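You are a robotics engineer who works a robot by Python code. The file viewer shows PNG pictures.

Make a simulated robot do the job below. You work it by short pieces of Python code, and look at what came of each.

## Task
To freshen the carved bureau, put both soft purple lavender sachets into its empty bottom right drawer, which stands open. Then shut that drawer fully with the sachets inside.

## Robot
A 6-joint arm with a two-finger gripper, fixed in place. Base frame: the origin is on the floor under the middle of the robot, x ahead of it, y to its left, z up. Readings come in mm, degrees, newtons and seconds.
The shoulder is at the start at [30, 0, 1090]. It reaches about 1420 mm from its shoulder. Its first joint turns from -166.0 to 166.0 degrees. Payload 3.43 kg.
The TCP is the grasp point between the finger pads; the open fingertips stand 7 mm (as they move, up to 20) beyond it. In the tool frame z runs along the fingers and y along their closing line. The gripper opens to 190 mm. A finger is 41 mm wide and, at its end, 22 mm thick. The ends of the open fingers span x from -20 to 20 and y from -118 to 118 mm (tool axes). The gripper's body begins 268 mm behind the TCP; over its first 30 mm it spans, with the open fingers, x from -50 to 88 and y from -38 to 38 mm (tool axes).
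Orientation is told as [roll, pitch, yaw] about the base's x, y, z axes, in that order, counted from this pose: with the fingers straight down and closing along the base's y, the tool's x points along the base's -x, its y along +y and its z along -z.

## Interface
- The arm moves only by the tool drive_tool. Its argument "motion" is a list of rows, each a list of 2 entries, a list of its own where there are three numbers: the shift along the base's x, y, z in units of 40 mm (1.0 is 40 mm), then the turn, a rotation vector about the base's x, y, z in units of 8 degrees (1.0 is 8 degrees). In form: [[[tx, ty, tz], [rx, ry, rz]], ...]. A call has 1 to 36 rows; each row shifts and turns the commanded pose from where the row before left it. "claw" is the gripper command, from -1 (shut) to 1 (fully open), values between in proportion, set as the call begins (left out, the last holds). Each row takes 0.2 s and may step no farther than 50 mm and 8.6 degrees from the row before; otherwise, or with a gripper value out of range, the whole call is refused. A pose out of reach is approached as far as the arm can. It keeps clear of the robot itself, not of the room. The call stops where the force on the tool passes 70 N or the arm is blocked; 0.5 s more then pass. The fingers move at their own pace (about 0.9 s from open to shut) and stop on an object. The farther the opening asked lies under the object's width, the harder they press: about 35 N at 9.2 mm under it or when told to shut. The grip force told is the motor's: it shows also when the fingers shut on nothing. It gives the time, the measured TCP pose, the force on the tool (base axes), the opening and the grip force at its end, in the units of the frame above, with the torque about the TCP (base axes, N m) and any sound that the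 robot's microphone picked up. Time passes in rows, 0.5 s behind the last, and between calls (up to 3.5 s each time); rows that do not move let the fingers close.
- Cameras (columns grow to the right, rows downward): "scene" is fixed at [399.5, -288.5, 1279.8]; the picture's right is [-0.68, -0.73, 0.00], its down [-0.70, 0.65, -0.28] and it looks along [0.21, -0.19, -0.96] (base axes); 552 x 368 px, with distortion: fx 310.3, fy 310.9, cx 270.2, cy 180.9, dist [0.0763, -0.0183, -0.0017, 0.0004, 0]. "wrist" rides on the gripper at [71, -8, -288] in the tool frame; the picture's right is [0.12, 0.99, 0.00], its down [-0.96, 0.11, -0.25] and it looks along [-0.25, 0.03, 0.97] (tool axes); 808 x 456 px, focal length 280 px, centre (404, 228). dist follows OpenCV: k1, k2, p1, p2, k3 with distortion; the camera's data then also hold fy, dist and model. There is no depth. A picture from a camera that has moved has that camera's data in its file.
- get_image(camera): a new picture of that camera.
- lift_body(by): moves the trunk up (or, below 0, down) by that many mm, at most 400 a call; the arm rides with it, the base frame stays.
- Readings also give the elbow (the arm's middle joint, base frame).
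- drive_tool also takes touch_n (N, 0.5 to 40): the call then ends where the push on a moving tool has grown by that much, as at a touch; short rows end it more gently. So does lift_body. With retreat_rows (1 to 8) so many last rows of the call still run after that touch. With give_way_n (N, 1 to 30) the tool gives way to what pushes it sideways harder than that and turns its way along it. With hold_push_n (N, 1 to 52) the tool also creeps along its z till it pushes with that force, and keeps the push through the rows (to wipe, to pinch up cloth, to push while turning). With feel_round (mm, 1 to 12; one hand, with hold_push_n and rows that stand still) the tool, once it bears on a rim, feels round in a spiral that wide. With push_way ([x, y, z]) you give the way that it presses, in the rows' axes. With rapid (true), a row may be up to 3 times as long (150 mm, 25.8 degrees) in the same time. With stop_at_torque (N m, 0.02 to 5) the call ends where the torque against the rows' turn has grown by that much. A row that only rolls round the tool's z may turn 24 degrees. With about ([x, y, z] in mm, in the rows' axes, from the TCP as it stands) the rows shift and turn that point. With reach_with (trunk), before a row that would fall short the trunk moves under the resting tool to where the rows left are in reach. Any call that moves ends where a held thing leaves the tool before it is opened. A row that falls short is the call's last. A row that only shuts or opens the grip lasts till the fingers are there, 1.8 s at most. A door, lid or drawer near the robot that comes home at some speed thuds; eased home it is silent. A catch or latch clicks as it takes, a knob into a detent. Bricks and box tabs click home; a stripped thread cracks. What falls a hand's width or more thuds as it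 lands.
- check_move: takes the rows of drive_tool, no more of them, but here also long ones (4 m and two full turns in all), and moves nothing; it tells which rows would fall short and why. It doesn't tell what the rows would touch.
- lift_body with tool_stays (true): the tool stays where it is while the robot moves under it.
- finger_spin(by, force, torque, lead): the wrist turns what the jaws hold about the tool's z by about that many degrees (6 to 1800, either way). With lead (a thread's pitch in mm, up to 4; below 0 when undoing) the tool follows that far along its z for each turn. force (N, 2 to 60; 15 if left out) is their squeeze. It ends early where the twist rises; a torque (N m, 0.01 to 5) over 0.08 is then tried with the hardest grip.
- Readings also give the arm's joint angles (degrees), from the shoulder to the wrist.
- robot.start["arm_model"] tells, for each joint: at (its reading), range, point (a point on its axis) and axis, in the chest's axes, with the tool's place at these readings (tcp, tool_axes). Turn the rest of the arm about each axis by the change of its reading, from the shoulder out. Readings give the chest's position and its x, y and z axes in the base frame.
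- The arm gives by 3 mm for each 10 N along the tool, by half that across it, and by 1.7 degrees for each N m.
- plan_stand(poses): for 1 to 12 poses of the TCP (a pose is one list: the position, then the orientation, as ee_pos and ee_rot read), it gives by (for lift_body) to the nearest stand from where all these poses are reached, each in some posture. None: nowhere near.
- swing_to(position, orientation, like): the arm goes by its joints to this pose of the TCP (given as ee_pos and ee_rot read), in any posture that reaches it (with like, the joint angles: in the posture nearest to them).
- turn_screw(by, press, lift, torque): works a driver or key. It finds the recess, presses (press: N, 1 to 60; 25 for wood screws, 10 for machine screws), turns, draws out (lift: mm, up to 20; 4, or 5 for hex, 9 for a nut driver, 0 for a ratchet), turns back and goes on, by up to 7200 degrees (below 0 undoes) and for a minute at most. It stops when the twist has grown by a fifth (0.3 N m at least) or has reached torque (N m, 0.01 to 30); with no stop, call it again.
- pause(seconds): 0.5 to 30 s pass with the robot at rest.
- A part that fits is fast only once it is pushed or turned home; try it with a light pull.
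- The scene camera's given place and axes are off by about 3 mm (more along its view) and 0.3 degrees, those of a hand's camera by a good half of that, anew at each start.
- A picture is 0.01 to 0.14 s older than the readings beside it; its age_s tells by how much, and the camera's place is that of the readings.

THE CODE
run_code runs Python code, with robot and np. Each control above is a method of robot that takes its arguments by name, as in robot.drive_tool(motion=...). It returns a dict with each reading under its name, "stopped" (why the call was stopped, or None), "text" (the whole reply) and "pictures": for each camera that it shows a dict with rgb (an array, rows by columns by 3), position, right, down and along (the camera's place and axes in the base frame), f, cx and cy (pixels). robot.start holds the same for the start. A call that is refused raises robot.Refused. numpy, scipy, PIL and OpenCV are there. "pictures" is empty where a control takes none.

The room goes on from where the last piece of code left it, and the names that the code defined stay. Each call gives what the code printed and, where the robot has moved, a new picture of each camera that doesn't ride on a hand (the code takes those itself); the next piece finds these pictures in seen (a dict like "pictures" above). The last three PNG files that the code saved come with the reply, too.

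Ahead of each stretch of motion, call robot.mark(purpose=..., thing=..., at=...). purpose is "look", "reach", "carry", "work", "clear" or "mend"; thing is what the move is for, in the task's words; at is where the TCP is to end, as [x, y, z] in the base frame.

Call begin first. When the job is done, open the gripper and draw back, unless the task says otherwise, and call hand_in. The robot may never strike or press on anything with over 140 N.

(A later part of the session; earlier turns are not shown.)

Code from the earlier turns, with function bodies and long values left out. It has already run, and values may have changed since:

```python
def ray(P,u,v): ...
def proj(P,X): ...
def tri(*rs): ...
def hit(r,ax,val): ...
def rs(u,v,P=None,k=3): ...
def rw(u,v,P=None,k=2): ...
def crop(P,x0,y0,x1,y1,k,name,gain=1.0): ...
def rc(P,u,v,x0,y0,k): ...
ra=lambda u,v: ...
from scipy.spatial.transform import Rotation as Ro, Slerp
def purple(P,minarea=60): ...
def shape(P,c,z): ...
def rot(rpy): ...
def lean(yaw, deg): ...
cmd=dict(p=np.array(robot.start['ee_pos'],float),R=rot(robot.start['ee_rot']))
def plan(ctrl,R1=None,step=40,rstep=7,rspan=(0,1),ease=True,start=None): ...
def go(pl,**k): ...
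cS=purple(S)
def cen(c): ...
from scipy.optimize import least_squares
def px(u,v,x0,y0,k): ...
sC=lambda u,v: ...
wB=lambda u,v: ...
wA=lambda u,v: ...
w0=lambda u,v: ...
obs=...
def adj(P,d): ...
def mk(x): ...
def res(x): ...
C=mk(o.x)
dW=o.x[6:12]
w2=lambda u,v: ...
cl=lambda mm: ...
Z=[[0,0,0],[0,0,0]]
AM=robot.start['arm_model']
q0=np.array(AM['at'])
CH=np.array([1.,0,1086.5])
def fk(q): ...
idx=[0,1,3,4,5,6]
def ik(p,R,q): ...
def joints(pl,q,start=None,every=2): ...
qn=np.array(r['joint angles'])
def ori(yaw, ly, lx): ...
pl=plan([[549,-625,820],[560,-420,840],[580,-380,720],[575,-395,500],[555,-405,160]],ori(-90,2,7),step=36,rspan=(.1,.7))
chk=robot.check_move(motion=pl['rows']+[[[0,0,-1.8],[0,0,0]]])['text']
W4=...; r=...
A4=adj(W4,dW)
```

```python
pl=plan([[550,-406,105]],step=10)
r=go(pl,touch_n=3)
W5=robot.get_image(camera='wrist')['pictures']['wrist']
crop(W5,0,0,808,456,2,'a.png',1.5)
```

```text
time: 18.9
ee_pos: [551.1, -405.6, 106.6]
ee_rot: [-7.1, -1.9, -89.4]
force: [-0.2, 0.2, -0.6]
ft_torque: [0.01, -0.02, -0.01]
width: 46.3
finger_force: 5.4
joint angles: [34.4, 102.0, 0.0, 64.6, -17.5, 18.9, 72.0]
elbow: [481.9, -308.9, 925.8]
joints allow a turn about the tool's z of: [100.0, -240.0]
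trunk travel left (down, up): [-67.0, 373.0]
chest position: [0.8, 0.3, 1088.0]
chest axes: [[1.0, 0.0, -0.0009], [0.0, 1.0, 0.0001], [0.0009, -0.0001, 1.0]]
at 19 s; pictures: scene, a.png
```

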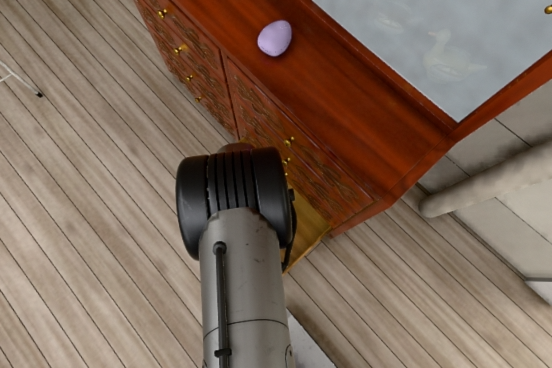

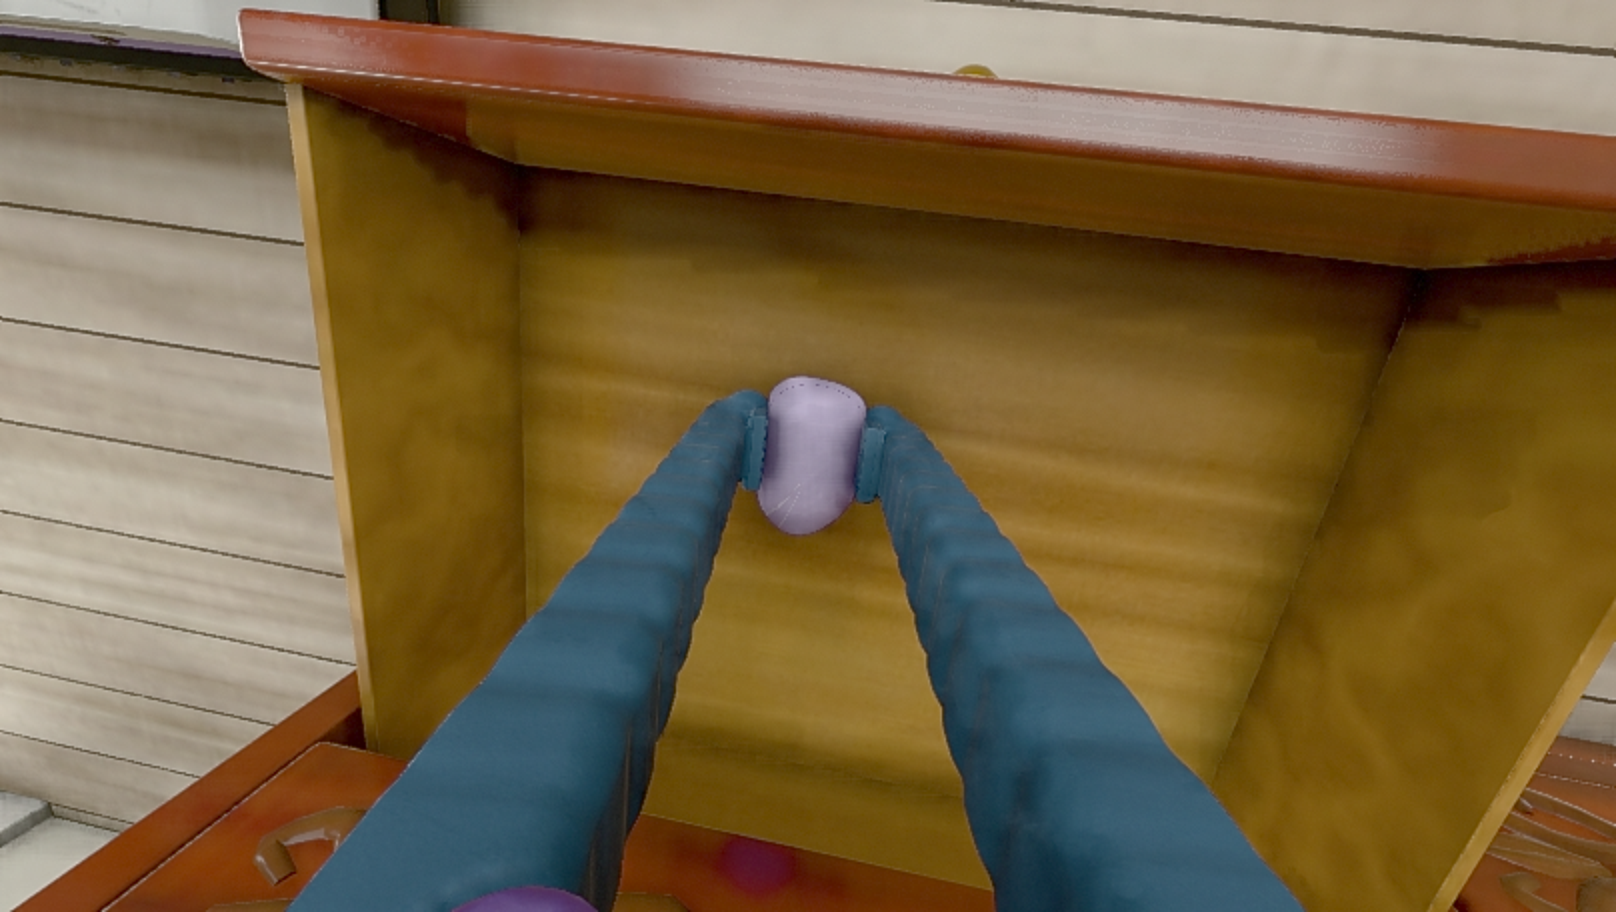

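```python
A5=adj(W5,dW)
for z in (70,75,80,85): print(z,hit(rw(519,164,A5),2,z),hit(rw(1426,270,A5),2,z))
qn=np.array(r['joint angles'])
p1=plan([[566,-402,230]],step=30)
st=dict(p=p1['p'],R=p1['R'])
p2=plan([[600,-395,520],[700,-370,760],[730,-440,840],[755,-600,820],[765,-624,742]],rot([0,-10,-68]),step=40,rspan=(.2,.9),start=st)
q=joints(p1,qn); joints(p2,q,start=st,every=1)
chk=robot.check_move(motion=p1['rows']+p2['rows'])['text'];print(chk)
if 'every row' in chk:
    robot.mark(purpose='clear',thing='first lavender sachet',at=[566,-402,230])
    p1['rows']=[Z,Z]+p1['rows']
    r=go(p1,claw=cl(105))
    W6=robot.get_image(camera='wrist')['pictures']['wrist']
    crop(W6,0,0,808,456,1,'a.png',1.5)
    robot.mark(purpose='reach',thing='second lavender sachet',at=[769,-633,693])
    r=go(p2)
    W7=robot.get_image(camera='wrist')['pictures']['wrist']
    crop(W7,180,80,620,320,4,'b.png',1.4)
    for c in purple(W7): print(cen(c),shape(adj(W7,dW),c,682), tri(ray(C['S'],*cen(cS[3])),ray(adj(W7,dW),*cen(c))))
```

```text
70 [ 365.7 -279.5   70. ] [ 832.7 -279.7   70. ]
75 [ 369.  -280.2   75. ] [ 828.7 -280.4   75. ]
80 [ 372.3 -280.9   80. ] [ 824.7 -281.1   80. ]
85 [ 375.6 -281.7   85. ] [ 820.8 -281.9   85. ]
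0 [ 551. -406.  117.] [ 34. 101.  66. -18.  19.  73.] wr [ 602. -391.  528.] el [ 485. -311.  937.] 0.0
2 [ 558. -404.  167.] [ 34.  95.  73. -19.  18.  74.] wr [ 609. -389.  579.] el [ 497. -314.  990.] 0.0
4 [ 565. -402.  218.] [ 34.  90.  78. -19.  17.  75.] wr [ 615. -387.  630.] el [ 505. -315. 1042.] 0.0
5 [ 566. -402.  230.] [ 33.  89.  79. -19.  17.  75.] wr [ 617. -387.  642.] el [ 506. -314. 1053.] 0.0
0 [ 568. -402.  246.] [ 33.  87.  81. -19.  18.  75.] wr [ 619. -387.  657.] el [ 507. -314. 1069.] 0.0
1 [ 572. -401.  276.] [ 33.  85.  83. -18.  18.  75.] wr [ 623. -386.  687.] el [ 509. -312. 1098.] 0.0
2 [ 578. -399.  315.] [ 33.  81.  86. -17.  19.  74.] wr [ 629. -384.  727.] el [ 509. -308. 1135.] 0.0
3 [ 585. -398.  354.] [ 32.  77.  88. -16.  20.  73.] wr [ 636. -383.  766.] el [ 508. -302. 1171.] 0.0
4 [ 593. -397.  394.] [ 32.  74.  90. -15.  21.  72.] wr [ 643. -381.  805.] el [ 505. -295. 1206.] 0.0
5 [ 602. -396.  433.] [ 31.  70.  93. -16.  22.  71.] wr [ 646. -375.  845.] el [ 500. -286. 1242.] 0.0
6 [ 612. -396.  471.] [ 31.  66.  95. -15.  23.  70.] wr [ 651. -370.  884.] el [ 494. -277. 1276.] 0.0
7 [ 622. -396.  510.] [ 30.  63.  96. -15.  24.  68.] wr [ 655. -365.  923.] el [ 486. -266. 1308.] 0.0
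8 [ 633. -397.  549.] [ 30.  60.  97. -15.  25.  66.] wr [ 661. -362.  961.] el [ 476. -256. 1337.] 0.0
9 [ 644. -400.  587.] [ 30.  57.  97. -14.  27.  64.] wr [ 667. -361.  999.] el [ 465. -247. 1365.] 0.0
10 [ 656. -404.  625.] [ 29.  54.  97. -13.  29.  62.] wr [ 673. -361. 1037.] el [ 454. -238. 1389.] 0.0
11 [ 669. -411.  662.] [ 29.  51.  96. -12.  32.  59.] wr [ 680. -364. 1074.] el [ 442. -231. 1410.] 0.0
12 [ 683. -421.  698.] [ 29.  49.  94. -12.  35.  56.] wr [ 688. -370. 1110.] el [ 431. -226. 1427.] 0.0
13 [ 697. -436.  732.] [ 30.  48.  91. -11.  38.  53.] wr [ 696. -382. 1144.] el [ 422. -225. 1439.] 0.0
14 [ 711. -458.  762.] [ 31.  47.  88. -10.  41.  50.] wr [ 704. -400. 1173.] el [ 415. -228. 1444.] 0.0
15 [ 726. -487.  785.] [32. 47. 83. -9. 44. 46.] wr [ 713. -426. 1195.] el [ 411. -238. 1441.] 0.0
16 [ 739. -523.  796.] [34. 49. 78. -8. 46. 42.] wr [ 719. -459. 1206.] el [ 411. -254. 1430.] 0.0
17 [ 749. -562.  793.] [36. 51. 73. -7. 47. 38.] wr [ 723. -495. 1202.] el [ 415. -275. 1410.] 0.0
18 [ 758. -597.  777.] [37. 55. 68. -7. 49. 35.] wr [ 731. -530. 1186.] el [ 422. -297. 1380.] 0.0
19 [ 763. -617.  756.] [38. 58. 64. -7. 50. 34.] wr [ 736. -550. 1165.] el [ 429. -311. 1354.] 0.0
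20 [ 765. -624.  742.] [38. 59. 63. -7. 49. 34.] wr [ 738. -557. 1151.] el [ 433. -317. 1341.] 0.0
every row is in reach
time: 21.4
ee_pos: [565.1, -400.8, 230.4]
ee_rot: [-7.0, -2.0, -89.2]
force: [-0.7, 0.2, 0.6]
ft_torque: [0.01, -0.01, 0.02]
width: 104.5
finger_force: 0.1
joint angles: [33.4, 88.8, 0.0, 79.7, -19.3, 17.0, 74.9]
elbow: [506.2, -313.6, 1056.4]
joints allow a turn about the tool's z of: [100.0, -250.0]
trunk travel left (down, up): [-67.0, 373.0]
chest position: [0.7, 0.4, 1088.0]
chest axes: [[1.0, 0.0, -0.0008], [0.0, 1.0, 0.0], [0.0008, 0.0, 1.0]]
time: 26.0
ee_pos: [764.1, -622.9, 741.9]
ee_rot: [-0.3, -9.8, -67.8]
force: [0.1, 0.2, -1.4]
ft_torque: [-0.03, -0.02, 0.01]
width: 104.5
finger_force: 0.1
joint angles: [38.2, 59.3, 0.0, 62.7, -6.5, 49.8, 33.5]
elbow: [432.4, -315.7, 1342.0]
joints allow a turn about the tool's z of: [140.0, -200.0]
trunk travel left (down, up): [-67.0, 373.0]
chest position: [0.8, 0.3, 1088.0]
chest axes: [[1.0, 0.0, -0.0009], [0.0, 1.0, 0.0001], [0.0009, -0.0001, 1.0]]
(258.91547049441783, 452.3468899521531) {'c': array([  761.5, -1249.5]), 'ang': -152.1, 'L': 99.1, 'W': 30.7} (array([ 664.5, -508.3,  971.7]), [64.6, 64.6])
(403.3804939545011, 216.10240100853815) {'c': array([ 770., -641.]), 'ang': -74.3, 'L': 94.5, 'W': 70.3} (array([ 767.7, -637.8,  687.5]), [1.2, 1.2])
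(379.19074733096085, 30.414946619217083) {'c': array([ 653.7, -478. ]), 'ang': -96.4, 'L': 31.2, 'W': 23.9} (array([ 671.6, -516.5,  865.2]), [22.5, 22.5])
at 26 s; pictures: scene, a.png, b.png
```

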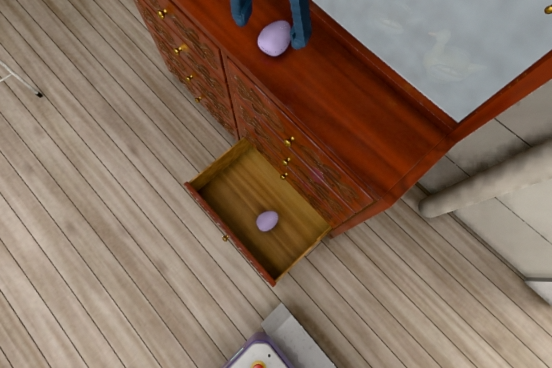

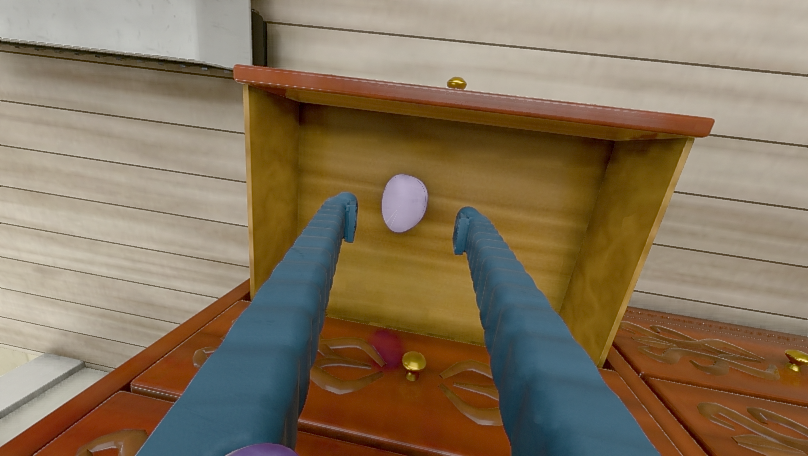

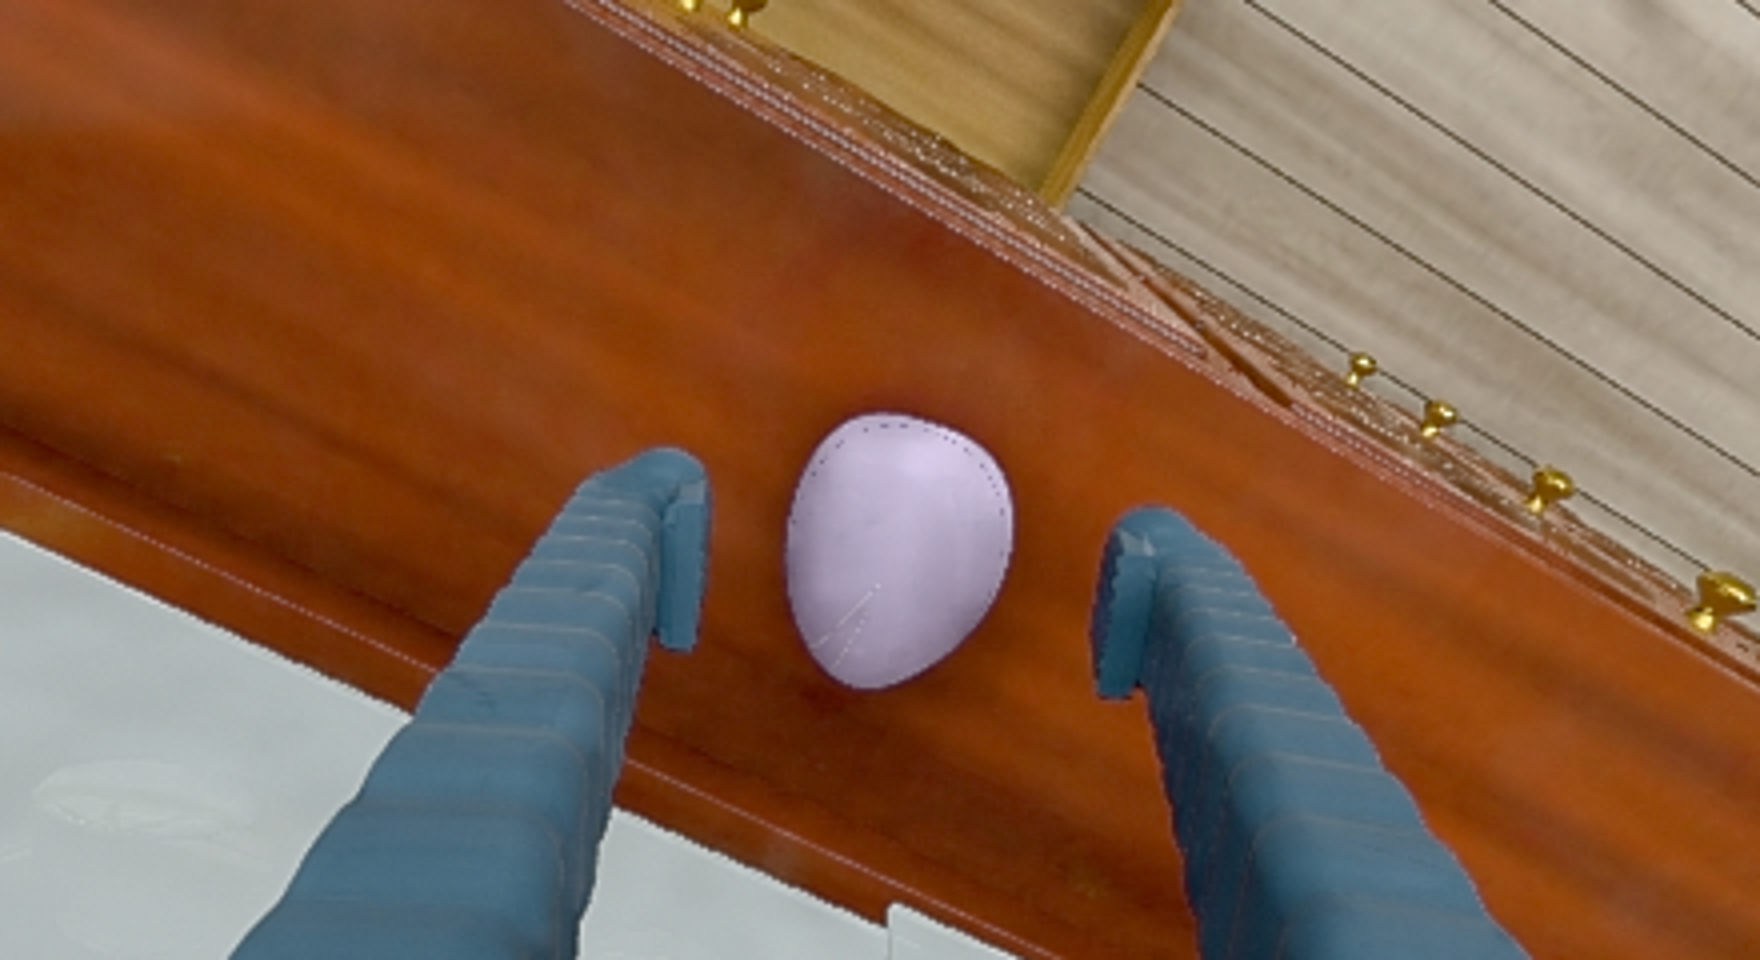

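```python
pl=plan([[768,-634,693]],rot([0,-10,-71]),step=14)
r=go(pl)
r=robot.drive_tool(motion=[Z,Z],claw=cl(45)); print(r['text'])
W8=robot.get_image(camera='wrist')['pictures']['wrist']
crop(W8,250,110,570,310,4,'a.png',1.4)
qn=np.array(r['joint angles'])
pl=plan([[765,-625,820],[735,-420,840],[700,-380,720],[685,-395,500],[675,-405,135]],ori(-88,3,0),step=36,rspan=(.1,.7))
joints(pl,qn)
print(robot.check_move(motion=pl['rows']+[[[0,0,-1],[0,0,0]]])['text'])
for c in purple(W6): print(shape(adj(W6,dW),c,95))
```

```text
time: 27.2
ee_pos: [769.1, -632.3, 695.9]
ee_rot: [-0.2, -10.0, -70.5]
force: [0.2, -0.3, -0.8]
ft_torque: [-0.01, -0.01, 0.0]
width: 104.5
finger_force: 0.1
joint angles: [38.2, 63.1, 0.0, 60.6, -7.5, 48.2, 37.0]
elbow: [447.0, -328.8, 1305.2]
joints allow a turn about the tool's z of: [130.0, -210.0]
trunk travel left (down, up): [-67.0, 373.0]
chest position: [0.7, 0.4, 1088.0]
chest axes: [[1.0, 0.0, -0.0008], [0.0, 1.0, 0.0], [0.0008, 0.0, 1.0]]
time: 28.3
ee_pos: [769.0, -631.9, 695.9]
ee_rot: [-0.5, -9.9, -70.6]
force: [-0.7, 0.1, -0.6]
mean force: [0.03, -0.09, 0.14]
ft_torque: [0.03, -0.02, 0.01]
width: 47.2
finger_force: 6.0
joint angles: [38.1, 63.2, 0.0, 60.5, -7.6, 48.4, 37.1]
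elbow: [447.0, -328.8, 1305.2]
joints allow a turn about the tool's z of: [130.0, -210.0]
trunk travel left (down, up): [-67.0, 373.0]
chest position: [2.1, -0.2, 1089.6]
chest axes: [[1.0, 0.0, -0.001], [0.0, 1.0, 0.0001], [0.001, -0.0001, 1.0]]
0 [ 768. -632.  707.] [38. 62. 61. -7. 48. 37.] wr [ 744. -563. 1116.] el [ 442. -325. 1314.] 0.0
2 [ 762. -600.  759.] [37. 57. 66. -8. 49. 39.] wr [ 738. -531. 1167.] el [ 430. -301. 1364.] 0.0
4 [ 748. -536.  782.] [34. 51. 76. -8. 46. 44.] wr [ 728. -472. 1191.] el [ 420. -264. 1412.] 0.0
6 [ 731. -473.  758.] [31. 49. 85. -9. 41. 50.] wr [ 715. -415. 1169.] el [ 421. -237. 1431.] 0.0
8 [ 716. -433.  702.] [30. 50. 90. -9. 35. 56.] wr [ 704. -381. 1113.] el [ 436. -230. 1418.] 0.0
10 [ 705. -413.  635.] [ 29.  54.  93. -10.  29.  60.] wr [ 696. -367. 1047.] el [ 458. -236. 1384.] 0.0
12 [ 697. -403.  565.] [ 29.  60.  93. -10.  25.  63.] wr [ 691. -364.  978.] el [ 480. -248. 1338.] 0.0
14 [ 691. -399.  495.] [ 29.  66.  90. -10.  22.  65.] wr [ 688. -367.  908.] el [ 499. -262. 1283.] 0.0
16 [ 687. -398.  424.] [30. 72. 87. -9. 20. 66.] wr [ 686. -373.  838.] el [ 513. -275. 1222.] 0.0
18 [ 683. -399.  353.] [30. 79. 82. -9. 18. 66.] wr [ 683. -377.  767.] el [ 521. -284. 1158.] 0.0
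20 [ 680. -401.  282.] [30. 85. 76. -9. 17. 66.] wr [ 680. -378.  696.] el [ 524. -288. 1089.] 0.0
22 [ 677. -403.  211.] [30. 93. 68. -9. 18. 66.] wr [ 677. -380.  626.] el [ 519. -288. 1017.] 0.0
24 [ 675. -405.  149.] [ 31. 100.  60.  -8.  20.  65.] wr [ 675. -382.  564.] el [ 507. -283.  949.] 0.0
25 [ 675. -405.  135.] [ 31. 101.  57.  -8.  20.  65.] wr [ 675. -383.  549.] el [ 503. -281.  933.] 0.0
every row is in reach
{'c': array([ 546.2, -406.2]), 'ang': -96.9, 'L': 89.2, 'W': 68.0}
at 28 s; pictures: scene, a.png
```

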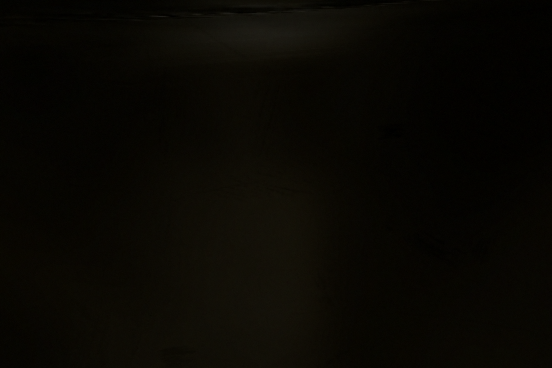

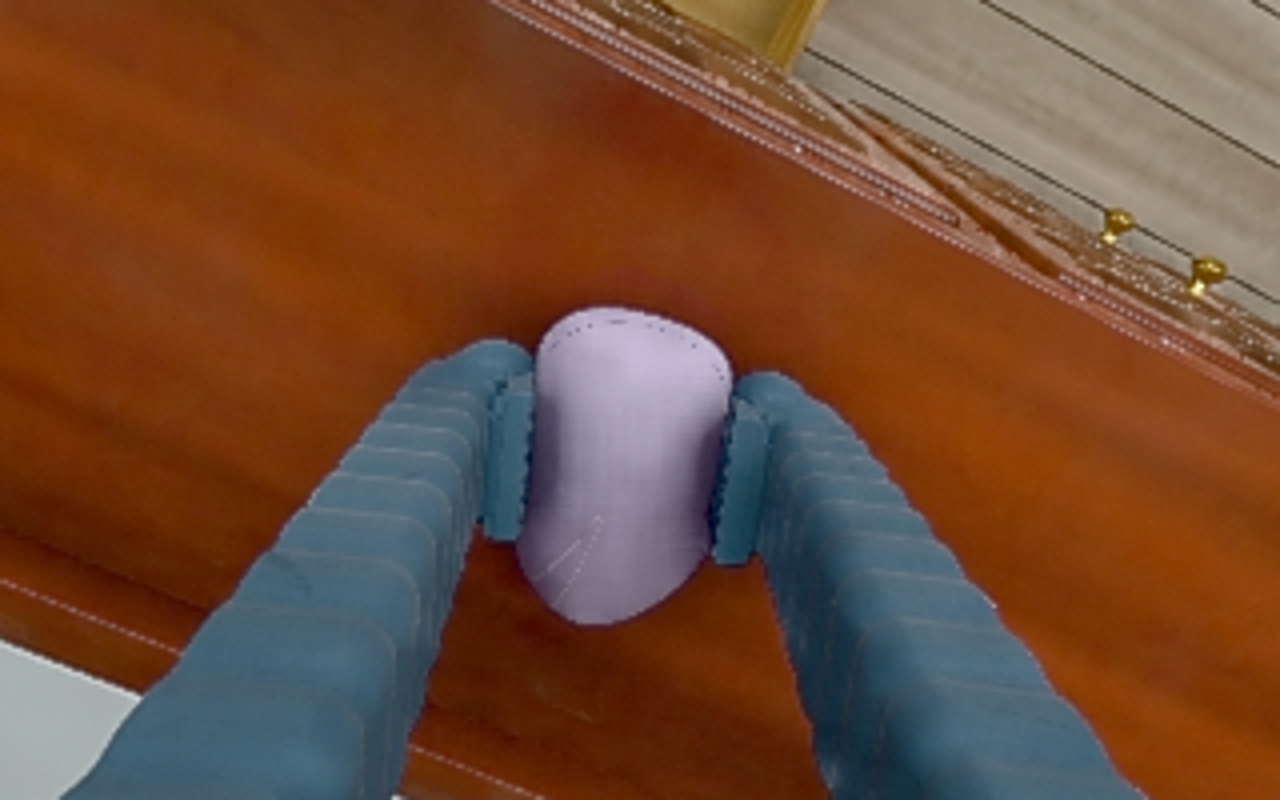

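```python
robot.mark(purpose='carry',thing='second lavender sachet',at=[675,-405,107])
r=go(pl)
if not r['stopped']:
    r=go(plan([[675,-405,106]],step=10),touch_n=3)
W9=robot.get_image(camera='wrist')['pictures']['wrist']
crop(W9,0,0,808,456,2,'a.png',1.5)
```

```text
time: 34.0
ee_pos: [673.5, -403.9, 137.4]
ee_rot: [-0.4, -2.9, -87.7]
force: [-0.5, 0.6, 0.7]
ft_torque: [-0.02, -0.02, -0.01]
width: 46.5
finger_force: 5.2
joint angles: [30.7, 101.0, 0.0, 57.5, -7.5, 20.5, 64.0]
elbow: [501.7, -282.4, 937.7]
joints allow a turn about the tool's z of: [110.0, -230.0]
trunk travel left (down, up): [-67.0, 373.0]
chest position: [2.0, -0.2, 1089.6]
chest axes: [[1.0, 0.0, -0.0009], [0.0, 1.0, 0.0], [0.0009, 0.0, 1.0]]
time: 35.6
ee_pos: [674.4, -403.5, 106.5]
ee_rot: [-0.2, -3.1, -87.7]
force: [0.4, 0.0, -1.0]
ft_torque: [-0.03, 0.02, 0.01]
width: 46.5
finger_force: 5.6
joint angles: [30.6, 104.6, 0.0, 52.6, -7.5, 21.4, 64.1]
elbow: [495.3, -274.3, 903.1]
joints allow a turn about the tool's z of: [110.0, -230.0]
trunk travel left (down, up): [-67.0, 373.0]
chest position: [2.2, -0.2, 1089.6]
chest axes: [[1.0, 0.0, -0.0011], [0.0, 1.0, 0.0001], [0.0011, -0.0001, 1.0]]
at 36 s; pictures: scene, a.png
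```

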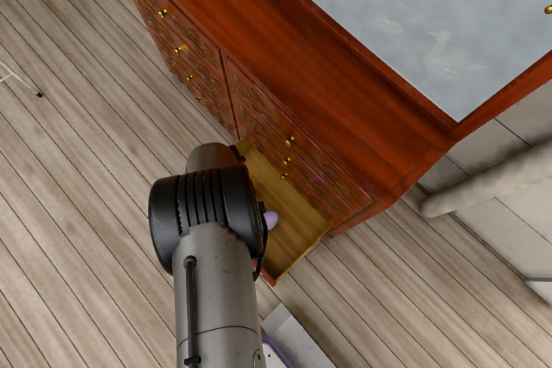

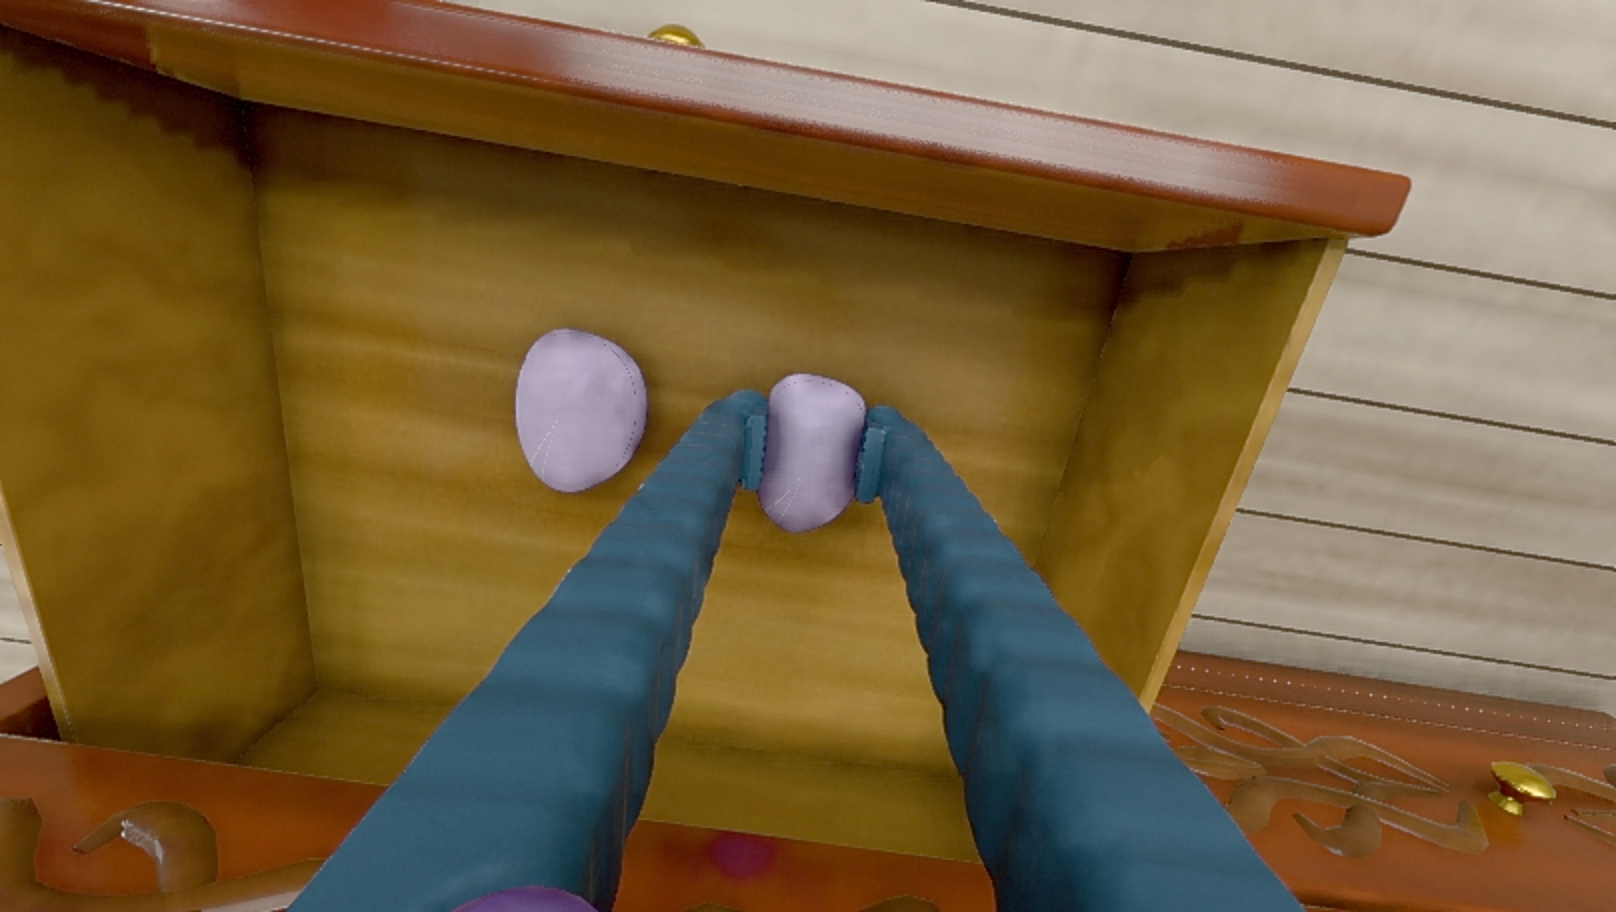

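```python
qn=np.array(r['joint angles'])
for ly,lx in [(25,0),(25,10),(25,18),(30,15),(30,20),(30,25),(35,25),(20,15)]:
    print('---',ly,lx)
    q=np.array([15,95,0,75,-60,30,130.])
    for y in (-190,-300,-420,-525):
        q,c=ik(np.array([597,y,160.]),ori(-90,ly,lx),q); print(y,q[idx].round(),round(c,2),fk(q)[2][5].round(),fk(q)[2][3].round())
A9=adj(W9,dW); A6=adj(W6,dW)
print('front far top outer',tri(rw(1411,180,A9),ray(A6,714,120),ray(C['W1'],*wB(1302,131))))
print('front far top inner',tri(rw(1391,232,A9),ray(A6,708,136),ray(C['W1'],*wB(1296,172))))
print('k1',tri(ray(A6,456.5,83),ray(C['W'],*obs['k1']['W']),ray(C['S'],*obs['k1']['S'])))
print('left bottom knob',tri(rw(1523,782,A9),ray(A6,798,356),rs(594,300,C['S'])))
print('base plate',hit(rs(848,910,C['S']),2,0),hit(rs(848,910,C['S']),2,100))
```

```text
--- 25 0
-190 [   1.   98.   87. -102.   26.  191.] 0.0 [597. -14. 536.] [589. -14. 968.]
-300 [  12.   98.   85. -109.   26.  187.] 0.0 [ 597. -124.  536.] [ 576. -119.  968.]
-420 [  23.   98.   80. -109.   24.  176.] 0.0 [ 597. -244.  536.] [ 543. -221.  964.]
-525 [  32.   99.   72. -103.   22.  159.] 0.0 [ 597. -349.  536.] [ 503. -291.  954.]
--- 25 10
-190 [  1.  99.  77. -64.  28. 149.] 0.0 [662. -14. 530.] [586. -12. 956.]
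-300 [ 11.  99.  75. -70.  28. 145.] 0.0 [ 662. -124.  530.] [ 575. -107.  953.]
-420 [ 21. 100.  69. -70.  29. 135.] 0.0 [ 662. -244.  530.] [ 546. -199.  944.]
-525 [ 29. 102.  60. -65.  30. 120.] 0.0 [ 662. -349.  530.] [ 510. -265.  926.]
--- 25 18
-190 [  1. 102.  66. -44.  38. 126.] 0.0 [713. -14. 517.] [579. -11. 928.]
-300 [ 10. 102.  64. -49.  38. 122.] 0.0 [ 713. -124.  517.] [569. -98. 924.]
-420 [ 20. 104.  57. -51.  39. 113.] 0.0 [ 713. -244.  517.] [ 541. -183.  909.]
-525 [ 27. 107.  46. -49.  42. 100.] 0.0 [ 713. -349.  517.] [ 504. -242.  881.]
--- 30 15
-190 [ -2. 102.  69. -53.  38. 138.] 0.0 [690.  18. 507.] [577.  15. 924.]
-300 [  8. 102.  68. -61.  37. 136.] 0.0 [690. -92. 507.] [572. -75. 922.]
-420 [ 18. 103.  62. -64.  37. 128.] 0.0 [ 690. -212.  507.] [ 548. -166.  913.]
-525 [ 26. 106.  54. -63.  38. 117.] 0.0 [ 690. -317.  507.] [ 514. -233.  893.]
--- 30 20
-190 [ -2. 104.  61. -45.  45. 127.] 0.0 [720.  18. 497.] [571.  14. 903.]
-300 [  8. 105.  60. -51.  43. 124.] 0.0 [720. -92. 497.] [565. -71. 901.]
-420 [ 17. 106.  54. -55.  44. 116.] 0.0 [ 720. -212.  497.] [ 542. -157.  888.]
-525 [ 25. 109.  44. -54.  46. 105.] 0.0 [ 720. -317.  497.] [ 507. -219.  861.]
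--- 30 25
-190 [ -1. 107.  53. -38.  53. 117.] 0.0 [749.  18. 485.] [560.  13. 874.]
-300 [  7. 108.  51. -44.  51. 113.] 0.0 [749. -92. 485.] [555. -67. 871.]
-420 [ 16. 110.  44. -48.  52. 106.] 0.0 [ 749. -212.  485.] [ 530. -147.  852.]
-525 [ 24. 115.  30. -47.  56.  94.] 0.0 [ 749. -317.  485.] [ 487. -201.  809.]
--- 35 25
-190 [ -4. 109.  51. -42.  56. 121.] 0.0 [741.  49. 468.] [551.  36. 856.]
-300 [  5. 110.  50. -48.  54. 118.] 0.0 [741. -61. 468.] [550. -45. 856.]
-420 [ 14. 111.  45. -53.  53. 112.] 0.0 [ 741. -181.  468.] [ 530. -128.  841.]
-525 [ 22. 115.  33. -54.  55. 101.] 0.0 [ 741. -286.  468.] [ 492. -186.  807.]
--- 20 15
-190 [  4.  99.  72. -45.  31. 126.] 0.0 [698. -47. 536.] [584. -39. 954.]
-300 [ 13. 100.  69. -49.  31. 121.] 0.0 [ 698. -157.  536.] [ 569. -127.  948.]
-420 [ 23. 101.  61. -49.  33. 109.] 0.0 [ 698. -277.  536.] [ 538. -211.  933.]
-525 [ 30. 104.  50. -44.  37.  96.] 0.0 [ 698. -382.  536.] [ 499. -269.  903.]
front far top outer (array([ 831.3, -263.9,  208.2]), [0.6, 0.7, 0.2])
front far top inner (array([ 834.6, -277.2,  205.2]), [0.2, 0.6, 0.5])
k1 (array([ 596.9, -245.1,  148.6]), [0.6, 0.7, 0.3])
left bottom knob (array([1103.9, -525.7,  137.3]), [1.9, 1.6, 2.4])
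base plate [ 286.2 -244.4    0. ] [ 294.9 -247.7  100. ]
at 36 s; pictures: none, as the robot has not moved
```

```python
p1=plan([[673,-398,190]],step=30)
st=dict(p=p1['p'],R=p1['R'])
p2=plan([[668,-385,310],[620,-210,350],[604,-165,250],[602,-205,165]],ori(-90,28,14),step=32,rstep=4,rspan=(0,.9),start=st)
q=joints(p1,qn); joints(p2,q,start=st,every=1)
chk=robot.check_move(motion=p1['rows']+p2['rows']+[[[0,-1,0],[0,0,0]]]*8)['text'];print(chk)
if 'every row' in chk:
    robot.mark(purpose='clear',thing='second lavender sachet',at=[673,-398,190])
    p1['rows']=[Z,Z]+p1['rows']
    r=go(p1,claw=cl(95))
    Wa=robot.get_image(camera='wrist')['pictures']['wrist']
    crop(Wa,0,0,808,456,1,'a.png',1.5)
    for c in purple(Wa): print(shape(adj(Wa,dW),c,95))
```

```text
0 [ 674. -403.  134.] [ 31. 101.  57.  -8.  20.  65.] wr [ 674. -380.  548.] el [ 504. -280.  933.] 0.0
2 [ 673. -398.  190.] [30. 95. 67. -9. 17. 66.] wr [ 673. -376.  604.] el [ 517. -285.  997.] 0.0
0 [ 672. -396.  202.] [ 30.  93.  69. -13.  17.  71.] wr [ 676. -367.  616.] el [ 522. -280. 1010.] 0.0
1 [ 670. -389.  223.] [ 28.  91.  72. -20.  16.  79.] wr [ 680. -348.  636.] el [ 532. -269. 1034.] 0.0
2 [ 666. -374.  248.] [ 26.  88.  77. -31.  16.  92.] wr [ 684. -317.  659.] el [ 544. -249. 1062.] 0.0
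3 [ 660. -353.  269.] [ 23.  86.  81. -41.  17. 105.] wr [ 687. -280.  676.] el [ 556. -224. 1085.] 0.0
4 [ 653. -329.  284.] [ 20.  84.  84. -50.  18. 116.] wr [ 688. -239.  687.] el [ 567. -195. 1100.] 0.0
5 [ 645. -302.  293.] [ 17.  83.  87. -56.  19. 125.] wr [ 688. -196.  692.] el [ 578. -163. 1109.] 0.0
6 [ 636. -273.  296.] [ 13.  83.  89. -60.  21. 132.] wr [ 688. -152.  689.] el [ 587. -128. 1109.] 0.0
7 [ 627. -245.  291.] [  9.  84.  89. -61.  24. 137.] wr [ 687. -108.  678.] el [ 594.  -93. 1100.] 0.0
8 [ 619. -220.  277.] [  6.  86.  88. -61.  26. 141.] wr [686. -68. 657.] el [ 599.  -59. 1081.] 0.0
9 [ 612. -202.  255.] [  3.  89.  85. -59.  29. 142.] wr [686. -35. 627.] el [ 600.  -30. 1051.] 0.0
10 [ 607. -194.  227.] [  1.  93.  81. -57.  32. 141.] wr [689. -11. 591.] el [ 597.  -10. 1013.] 0.0
11 [ 604. -195.  198.] [ -0.  97.  75. -55.  35. 140.] wr [692.   1. 553.] el [590.   1. 973.] 0.0
12 [ 602. -200.  176.] [  0.  99.  72. -55.  35. 139.] wr [691.  -5. 531.] el [585.  -4. 950.] 0.0
13 [ 602. -205.  165.] [  1. 101.  71. -55.  35. 138.] wr [691. -10. 520.] el [582.  -8. 939.] 0.0
every row is in reach
time: 37.7
ee_pos: [671.6, -397.2, 193.4]
ee_rot: [-0.2, -3.2, -87.7]
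force: [0.9, -0.5, 0.0]
ft_torque: [0.0, 0.0, 0.0]
width: 95.0
finger_force: 0.1
joint angles: [30.2, 94.1, 0.0, 67.5, -9.6, 17.0, 66.6]
elbow: [520.6, -284.0, 1004.8]
joints allow a turn about the tool's z of: [100.0, -240.0]
trunk travel left (down, up): [-67.0, 373.0]
chest position: [2.0, -0.2, 1089.5]
chest axes: [[1.0, 0.0, -0.001], [0.0, 1.0, 0.0001], [0.001, -0.0001, 1.0]]
{'c': array([ 674.8, -404. ]), 'ang': -90.5, 'L': 89.3, 'W': 67.6}
{'c': array([ 544. , -401.7]), 'ang': -111.7, 'L': 89.1, 'W': 65.0}
at 38 s; pictures: scene, a.png
```

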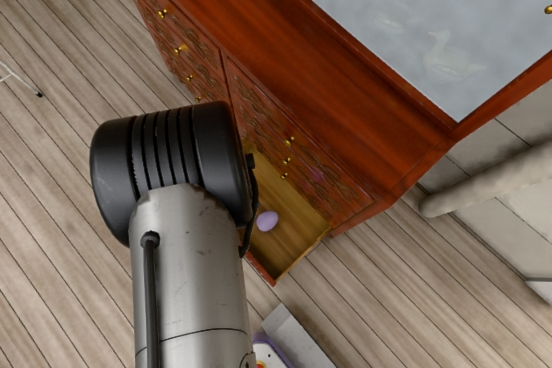

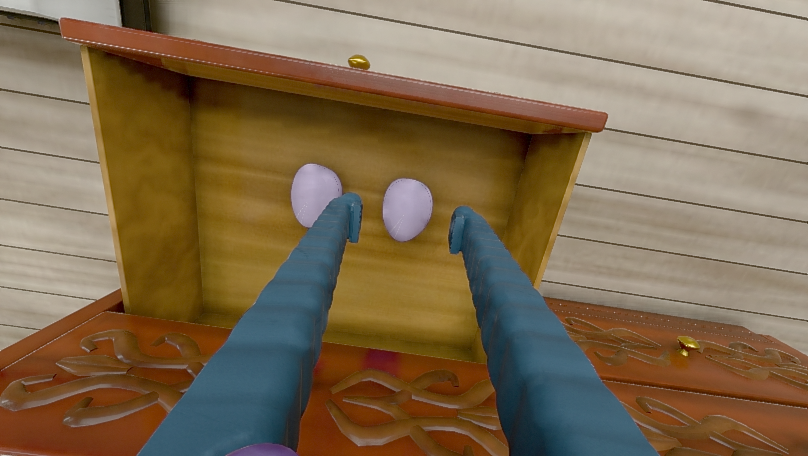

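```python
robot.mark(purpose='reach',thing='bottom right drawer',at=[602,-205,165])
r=go(p2,claw=cl(55))
Wb=robot.get_image(camera='wrist')['pictures']['wrist']
crop(Wb,0,0,808,456,2,'a.png',1.5)
print(proj(adj(Wb,dW),[[597,-245,145],[597,-523.5,284]])*2)
```

```text
time: 41.0
ee_pos: [602.6, -202.8, 166.1]
ee_rot: [-16.2, -27.1, -82.7]
force: [-0.3, 0.2, 0.6]
ft_torque: [0.0, 0.0, 0.0]
width: 55.1
finger_force: 0.1
joint angles: [0.7, 100.5, 0.0, 70.5, -53.9, 35.8, 137.5]
elbow: [584.1, -8.1, 943.0]
joints allow a turn about the tool's z of: [30.0, -310.0]
trunk travel left (down, up): [-67.0, 373.0]
chest position: [2.1, -0.1, 1089.6]
chest axes: [[1.0, 0.0, -0.001], [0.0, 1.0, 0.0], [0.001, 0.0, 1.0]]
[[801.89908989 474.1036275 ]
 [712.38966004 848.61958346]]
at 41 s; pictures: scene, a.png
```

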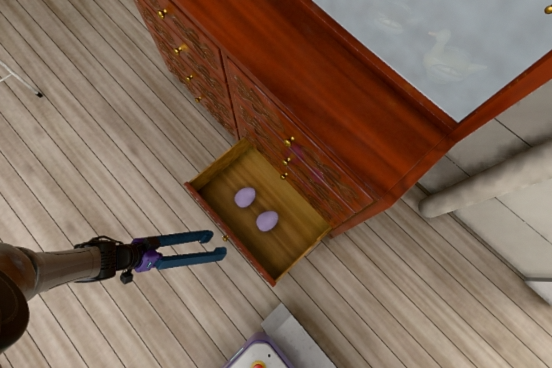

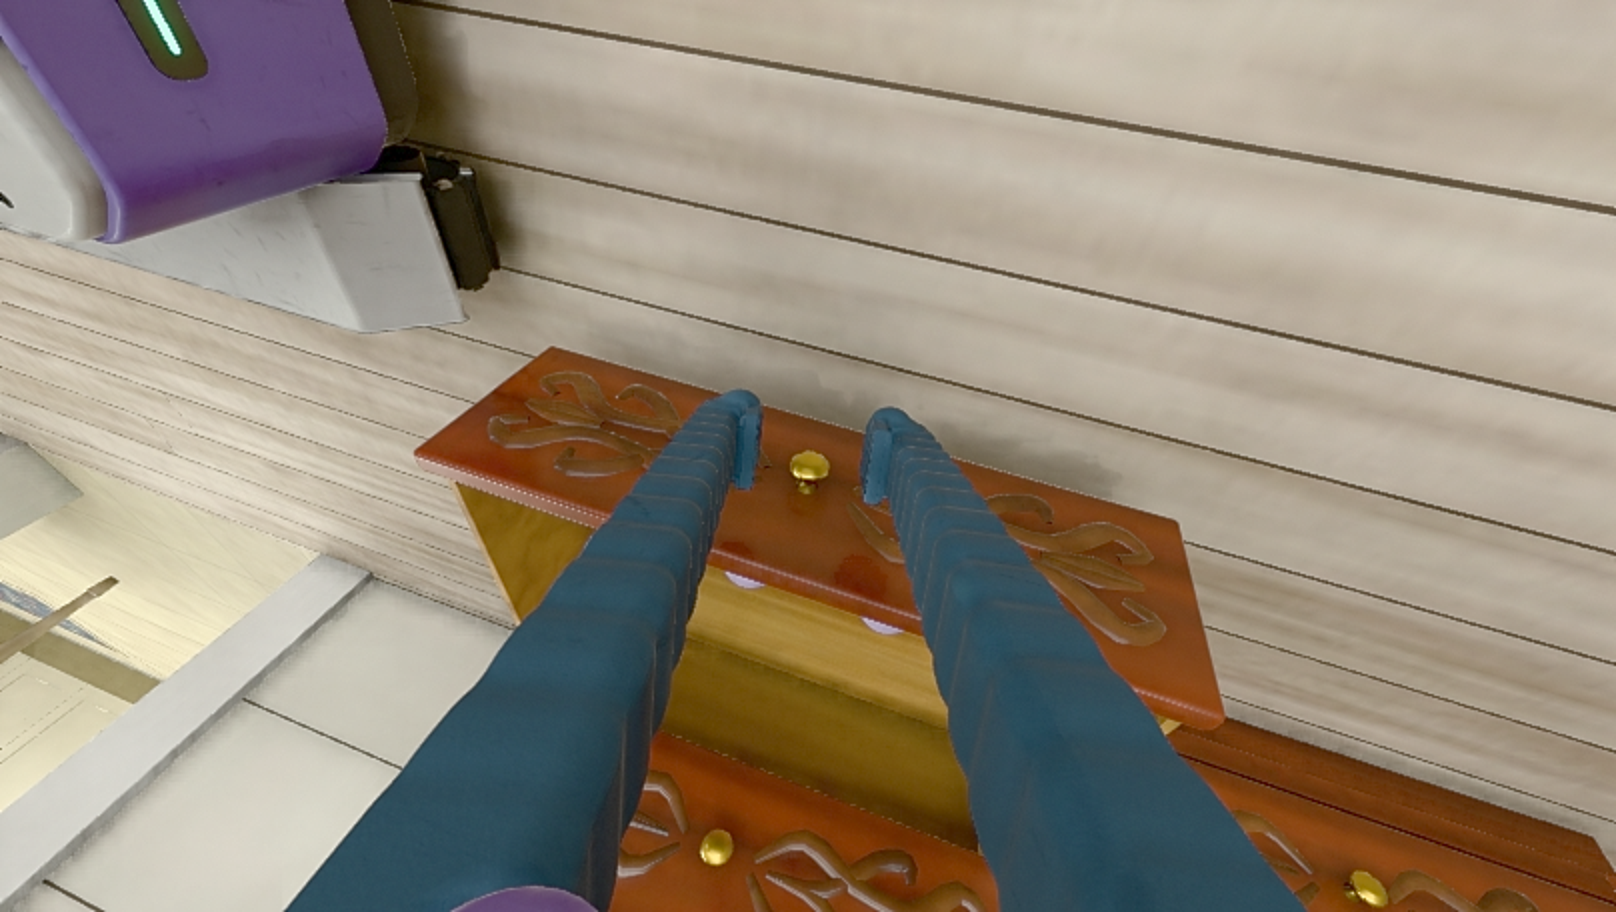

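```python
robot.mark(purpose='work',thing='bottom right drawer',at=[602,-516,165])
steps=[8,8,7,6,6,7,10,14]+[18]*10+[14,10,6]
rows=[[[0,-s/40,0],[0,0,0]] for s in steps]
r=go(dict(rows=rows,p=cmd['p']+[0,-sum(steps),0],R=cmd['R']))
print(cmd['p'])
Wc=robot.get_image(camera='wrist')['pictures']['wrist']
crop(Wc,0,0,808,456,2,'a.png',1.5)
```

```text
time: 45.5
ee_pos: [602.3, -479.2, 166.0]
ee_rot: [-16.0, -27.0, -82.6]
force: [0.0, 3.3, 0.5]
ft_torque: [0.01, -0.05, 0.08]
width: 55.1
finger_force: 0.1
joint angles: [23.3, 102.9, 0.0, 59.1, -61.8, 35.8, 120.0]
elbow: [532.3, -213.3, 920.1]
joints allow a turn about the tool's z of: [50.0, -290.0]
trunk travel left (down, up): [-67.0, 373.0]
chest position: [2.1, -0.1, 1089.6]
chest axes: [[1.0, 0.0, -0.001], [0.0, 1.0, 0.0], [0.001, 0.0, 1.0]]
[ 602. -481.  165.]
at 46 s; pictures: scene, a.png
```

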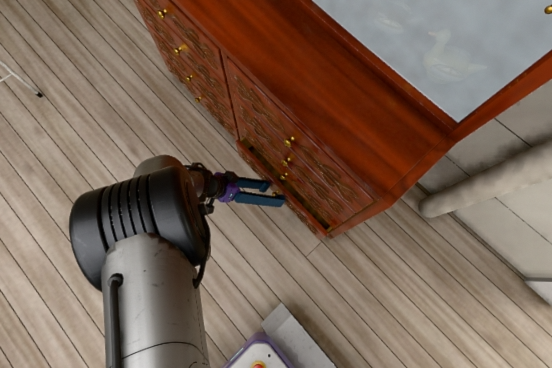

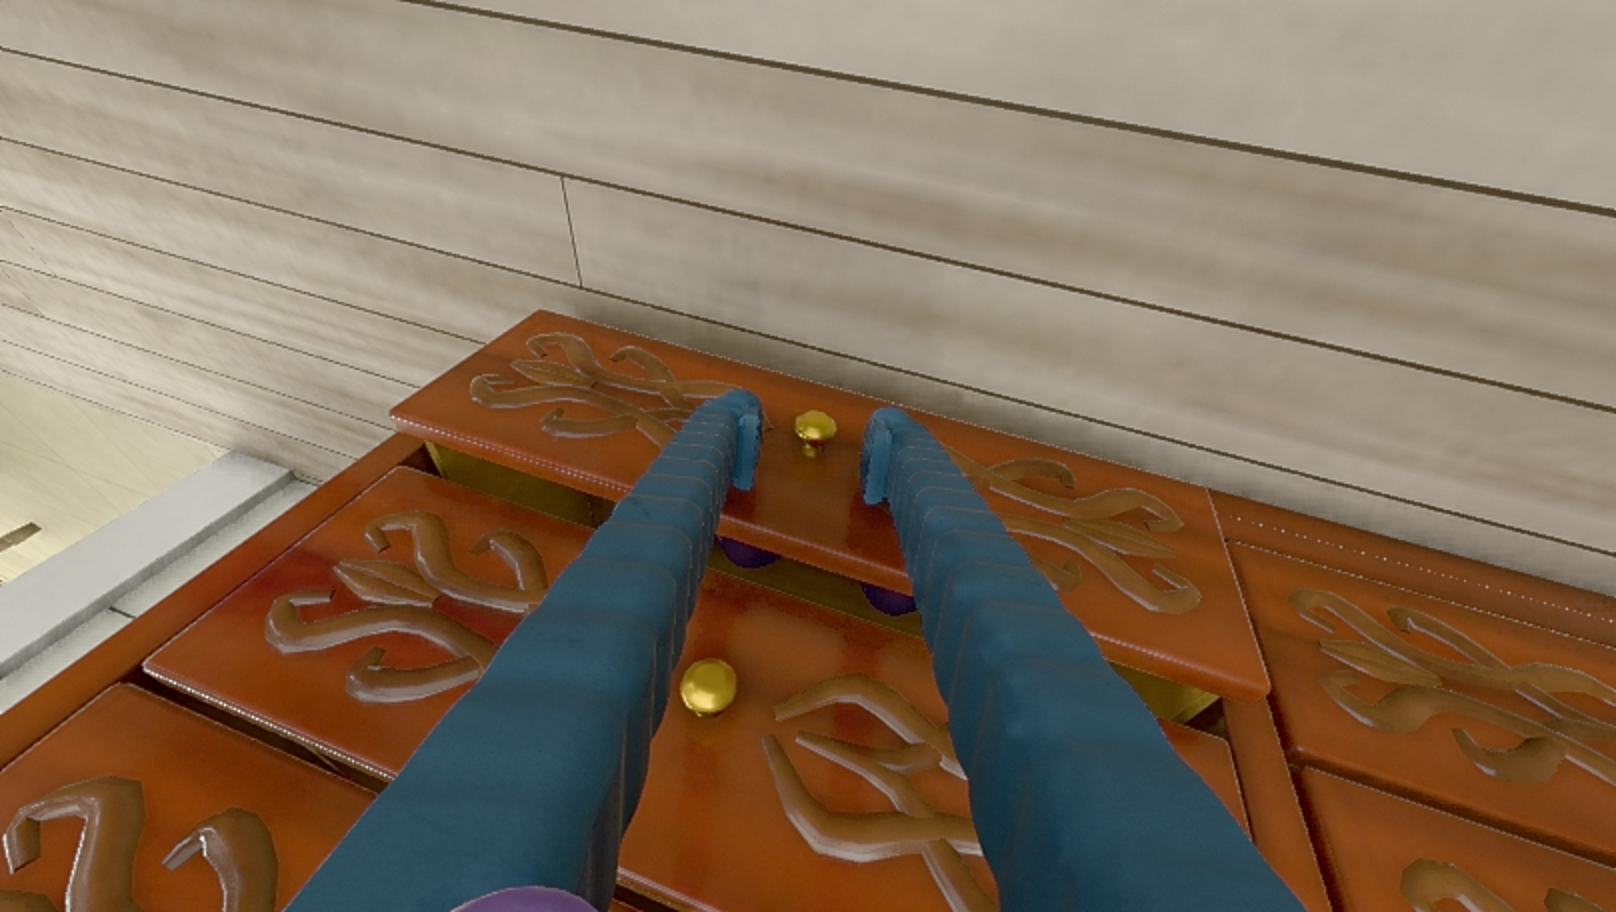

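```python
print('knob now',hit(rw(815,428,adj(Wc,dW)),2,142))
steps=[5]*6+[3]*9
rows=[[[0,-s/40,0],[0,0,0]] for s in steps]
r=go(dict(rows=rows,p=cmd['p']+[0,-sum(steps),0],R=cmd['R']),touch_n=10)
Wd=robot.get_image(camera='wrist')['pictures']['wrist']
crop(Wd,0,0,808,456,2,'a.png',1.5)
```

```text
knob now [ 598.3 -486.5  142. ]
time: 48.2
ee_pos: [602.5, -516.6, 168.5]
ee_rot: [-16.1, -27.1, -82.6]
force: [0.1, 1.8, -0.1]
ft_torque: [0.02, -0.01, 0.04]
width: 55.1
finger_force: 0.3
joint angles: [25.9, 103.6, 0.0, 56.0, -60.9, 36.3, 115.8]
elbow: [520.9, -236.5, 910.2]
joints allow a turn about the tool's z of: [50.0, -290.0]
trunk travel left (down, up): [-67.0, 373.0]
chest position: [2.1, -0.2, 1089.6]
chest axes: [[1.0, 0.0, -0.001], [0.0, 1.0, 0.0001], [0.001, -0.0001, 1.0]]
heard: thud
stopped in row 11: the force on the tool changed by as much as was asked; the commanded pose now lies on the row's line, as far along as the tool got
at 48 s; pictures: scene, a.png
```

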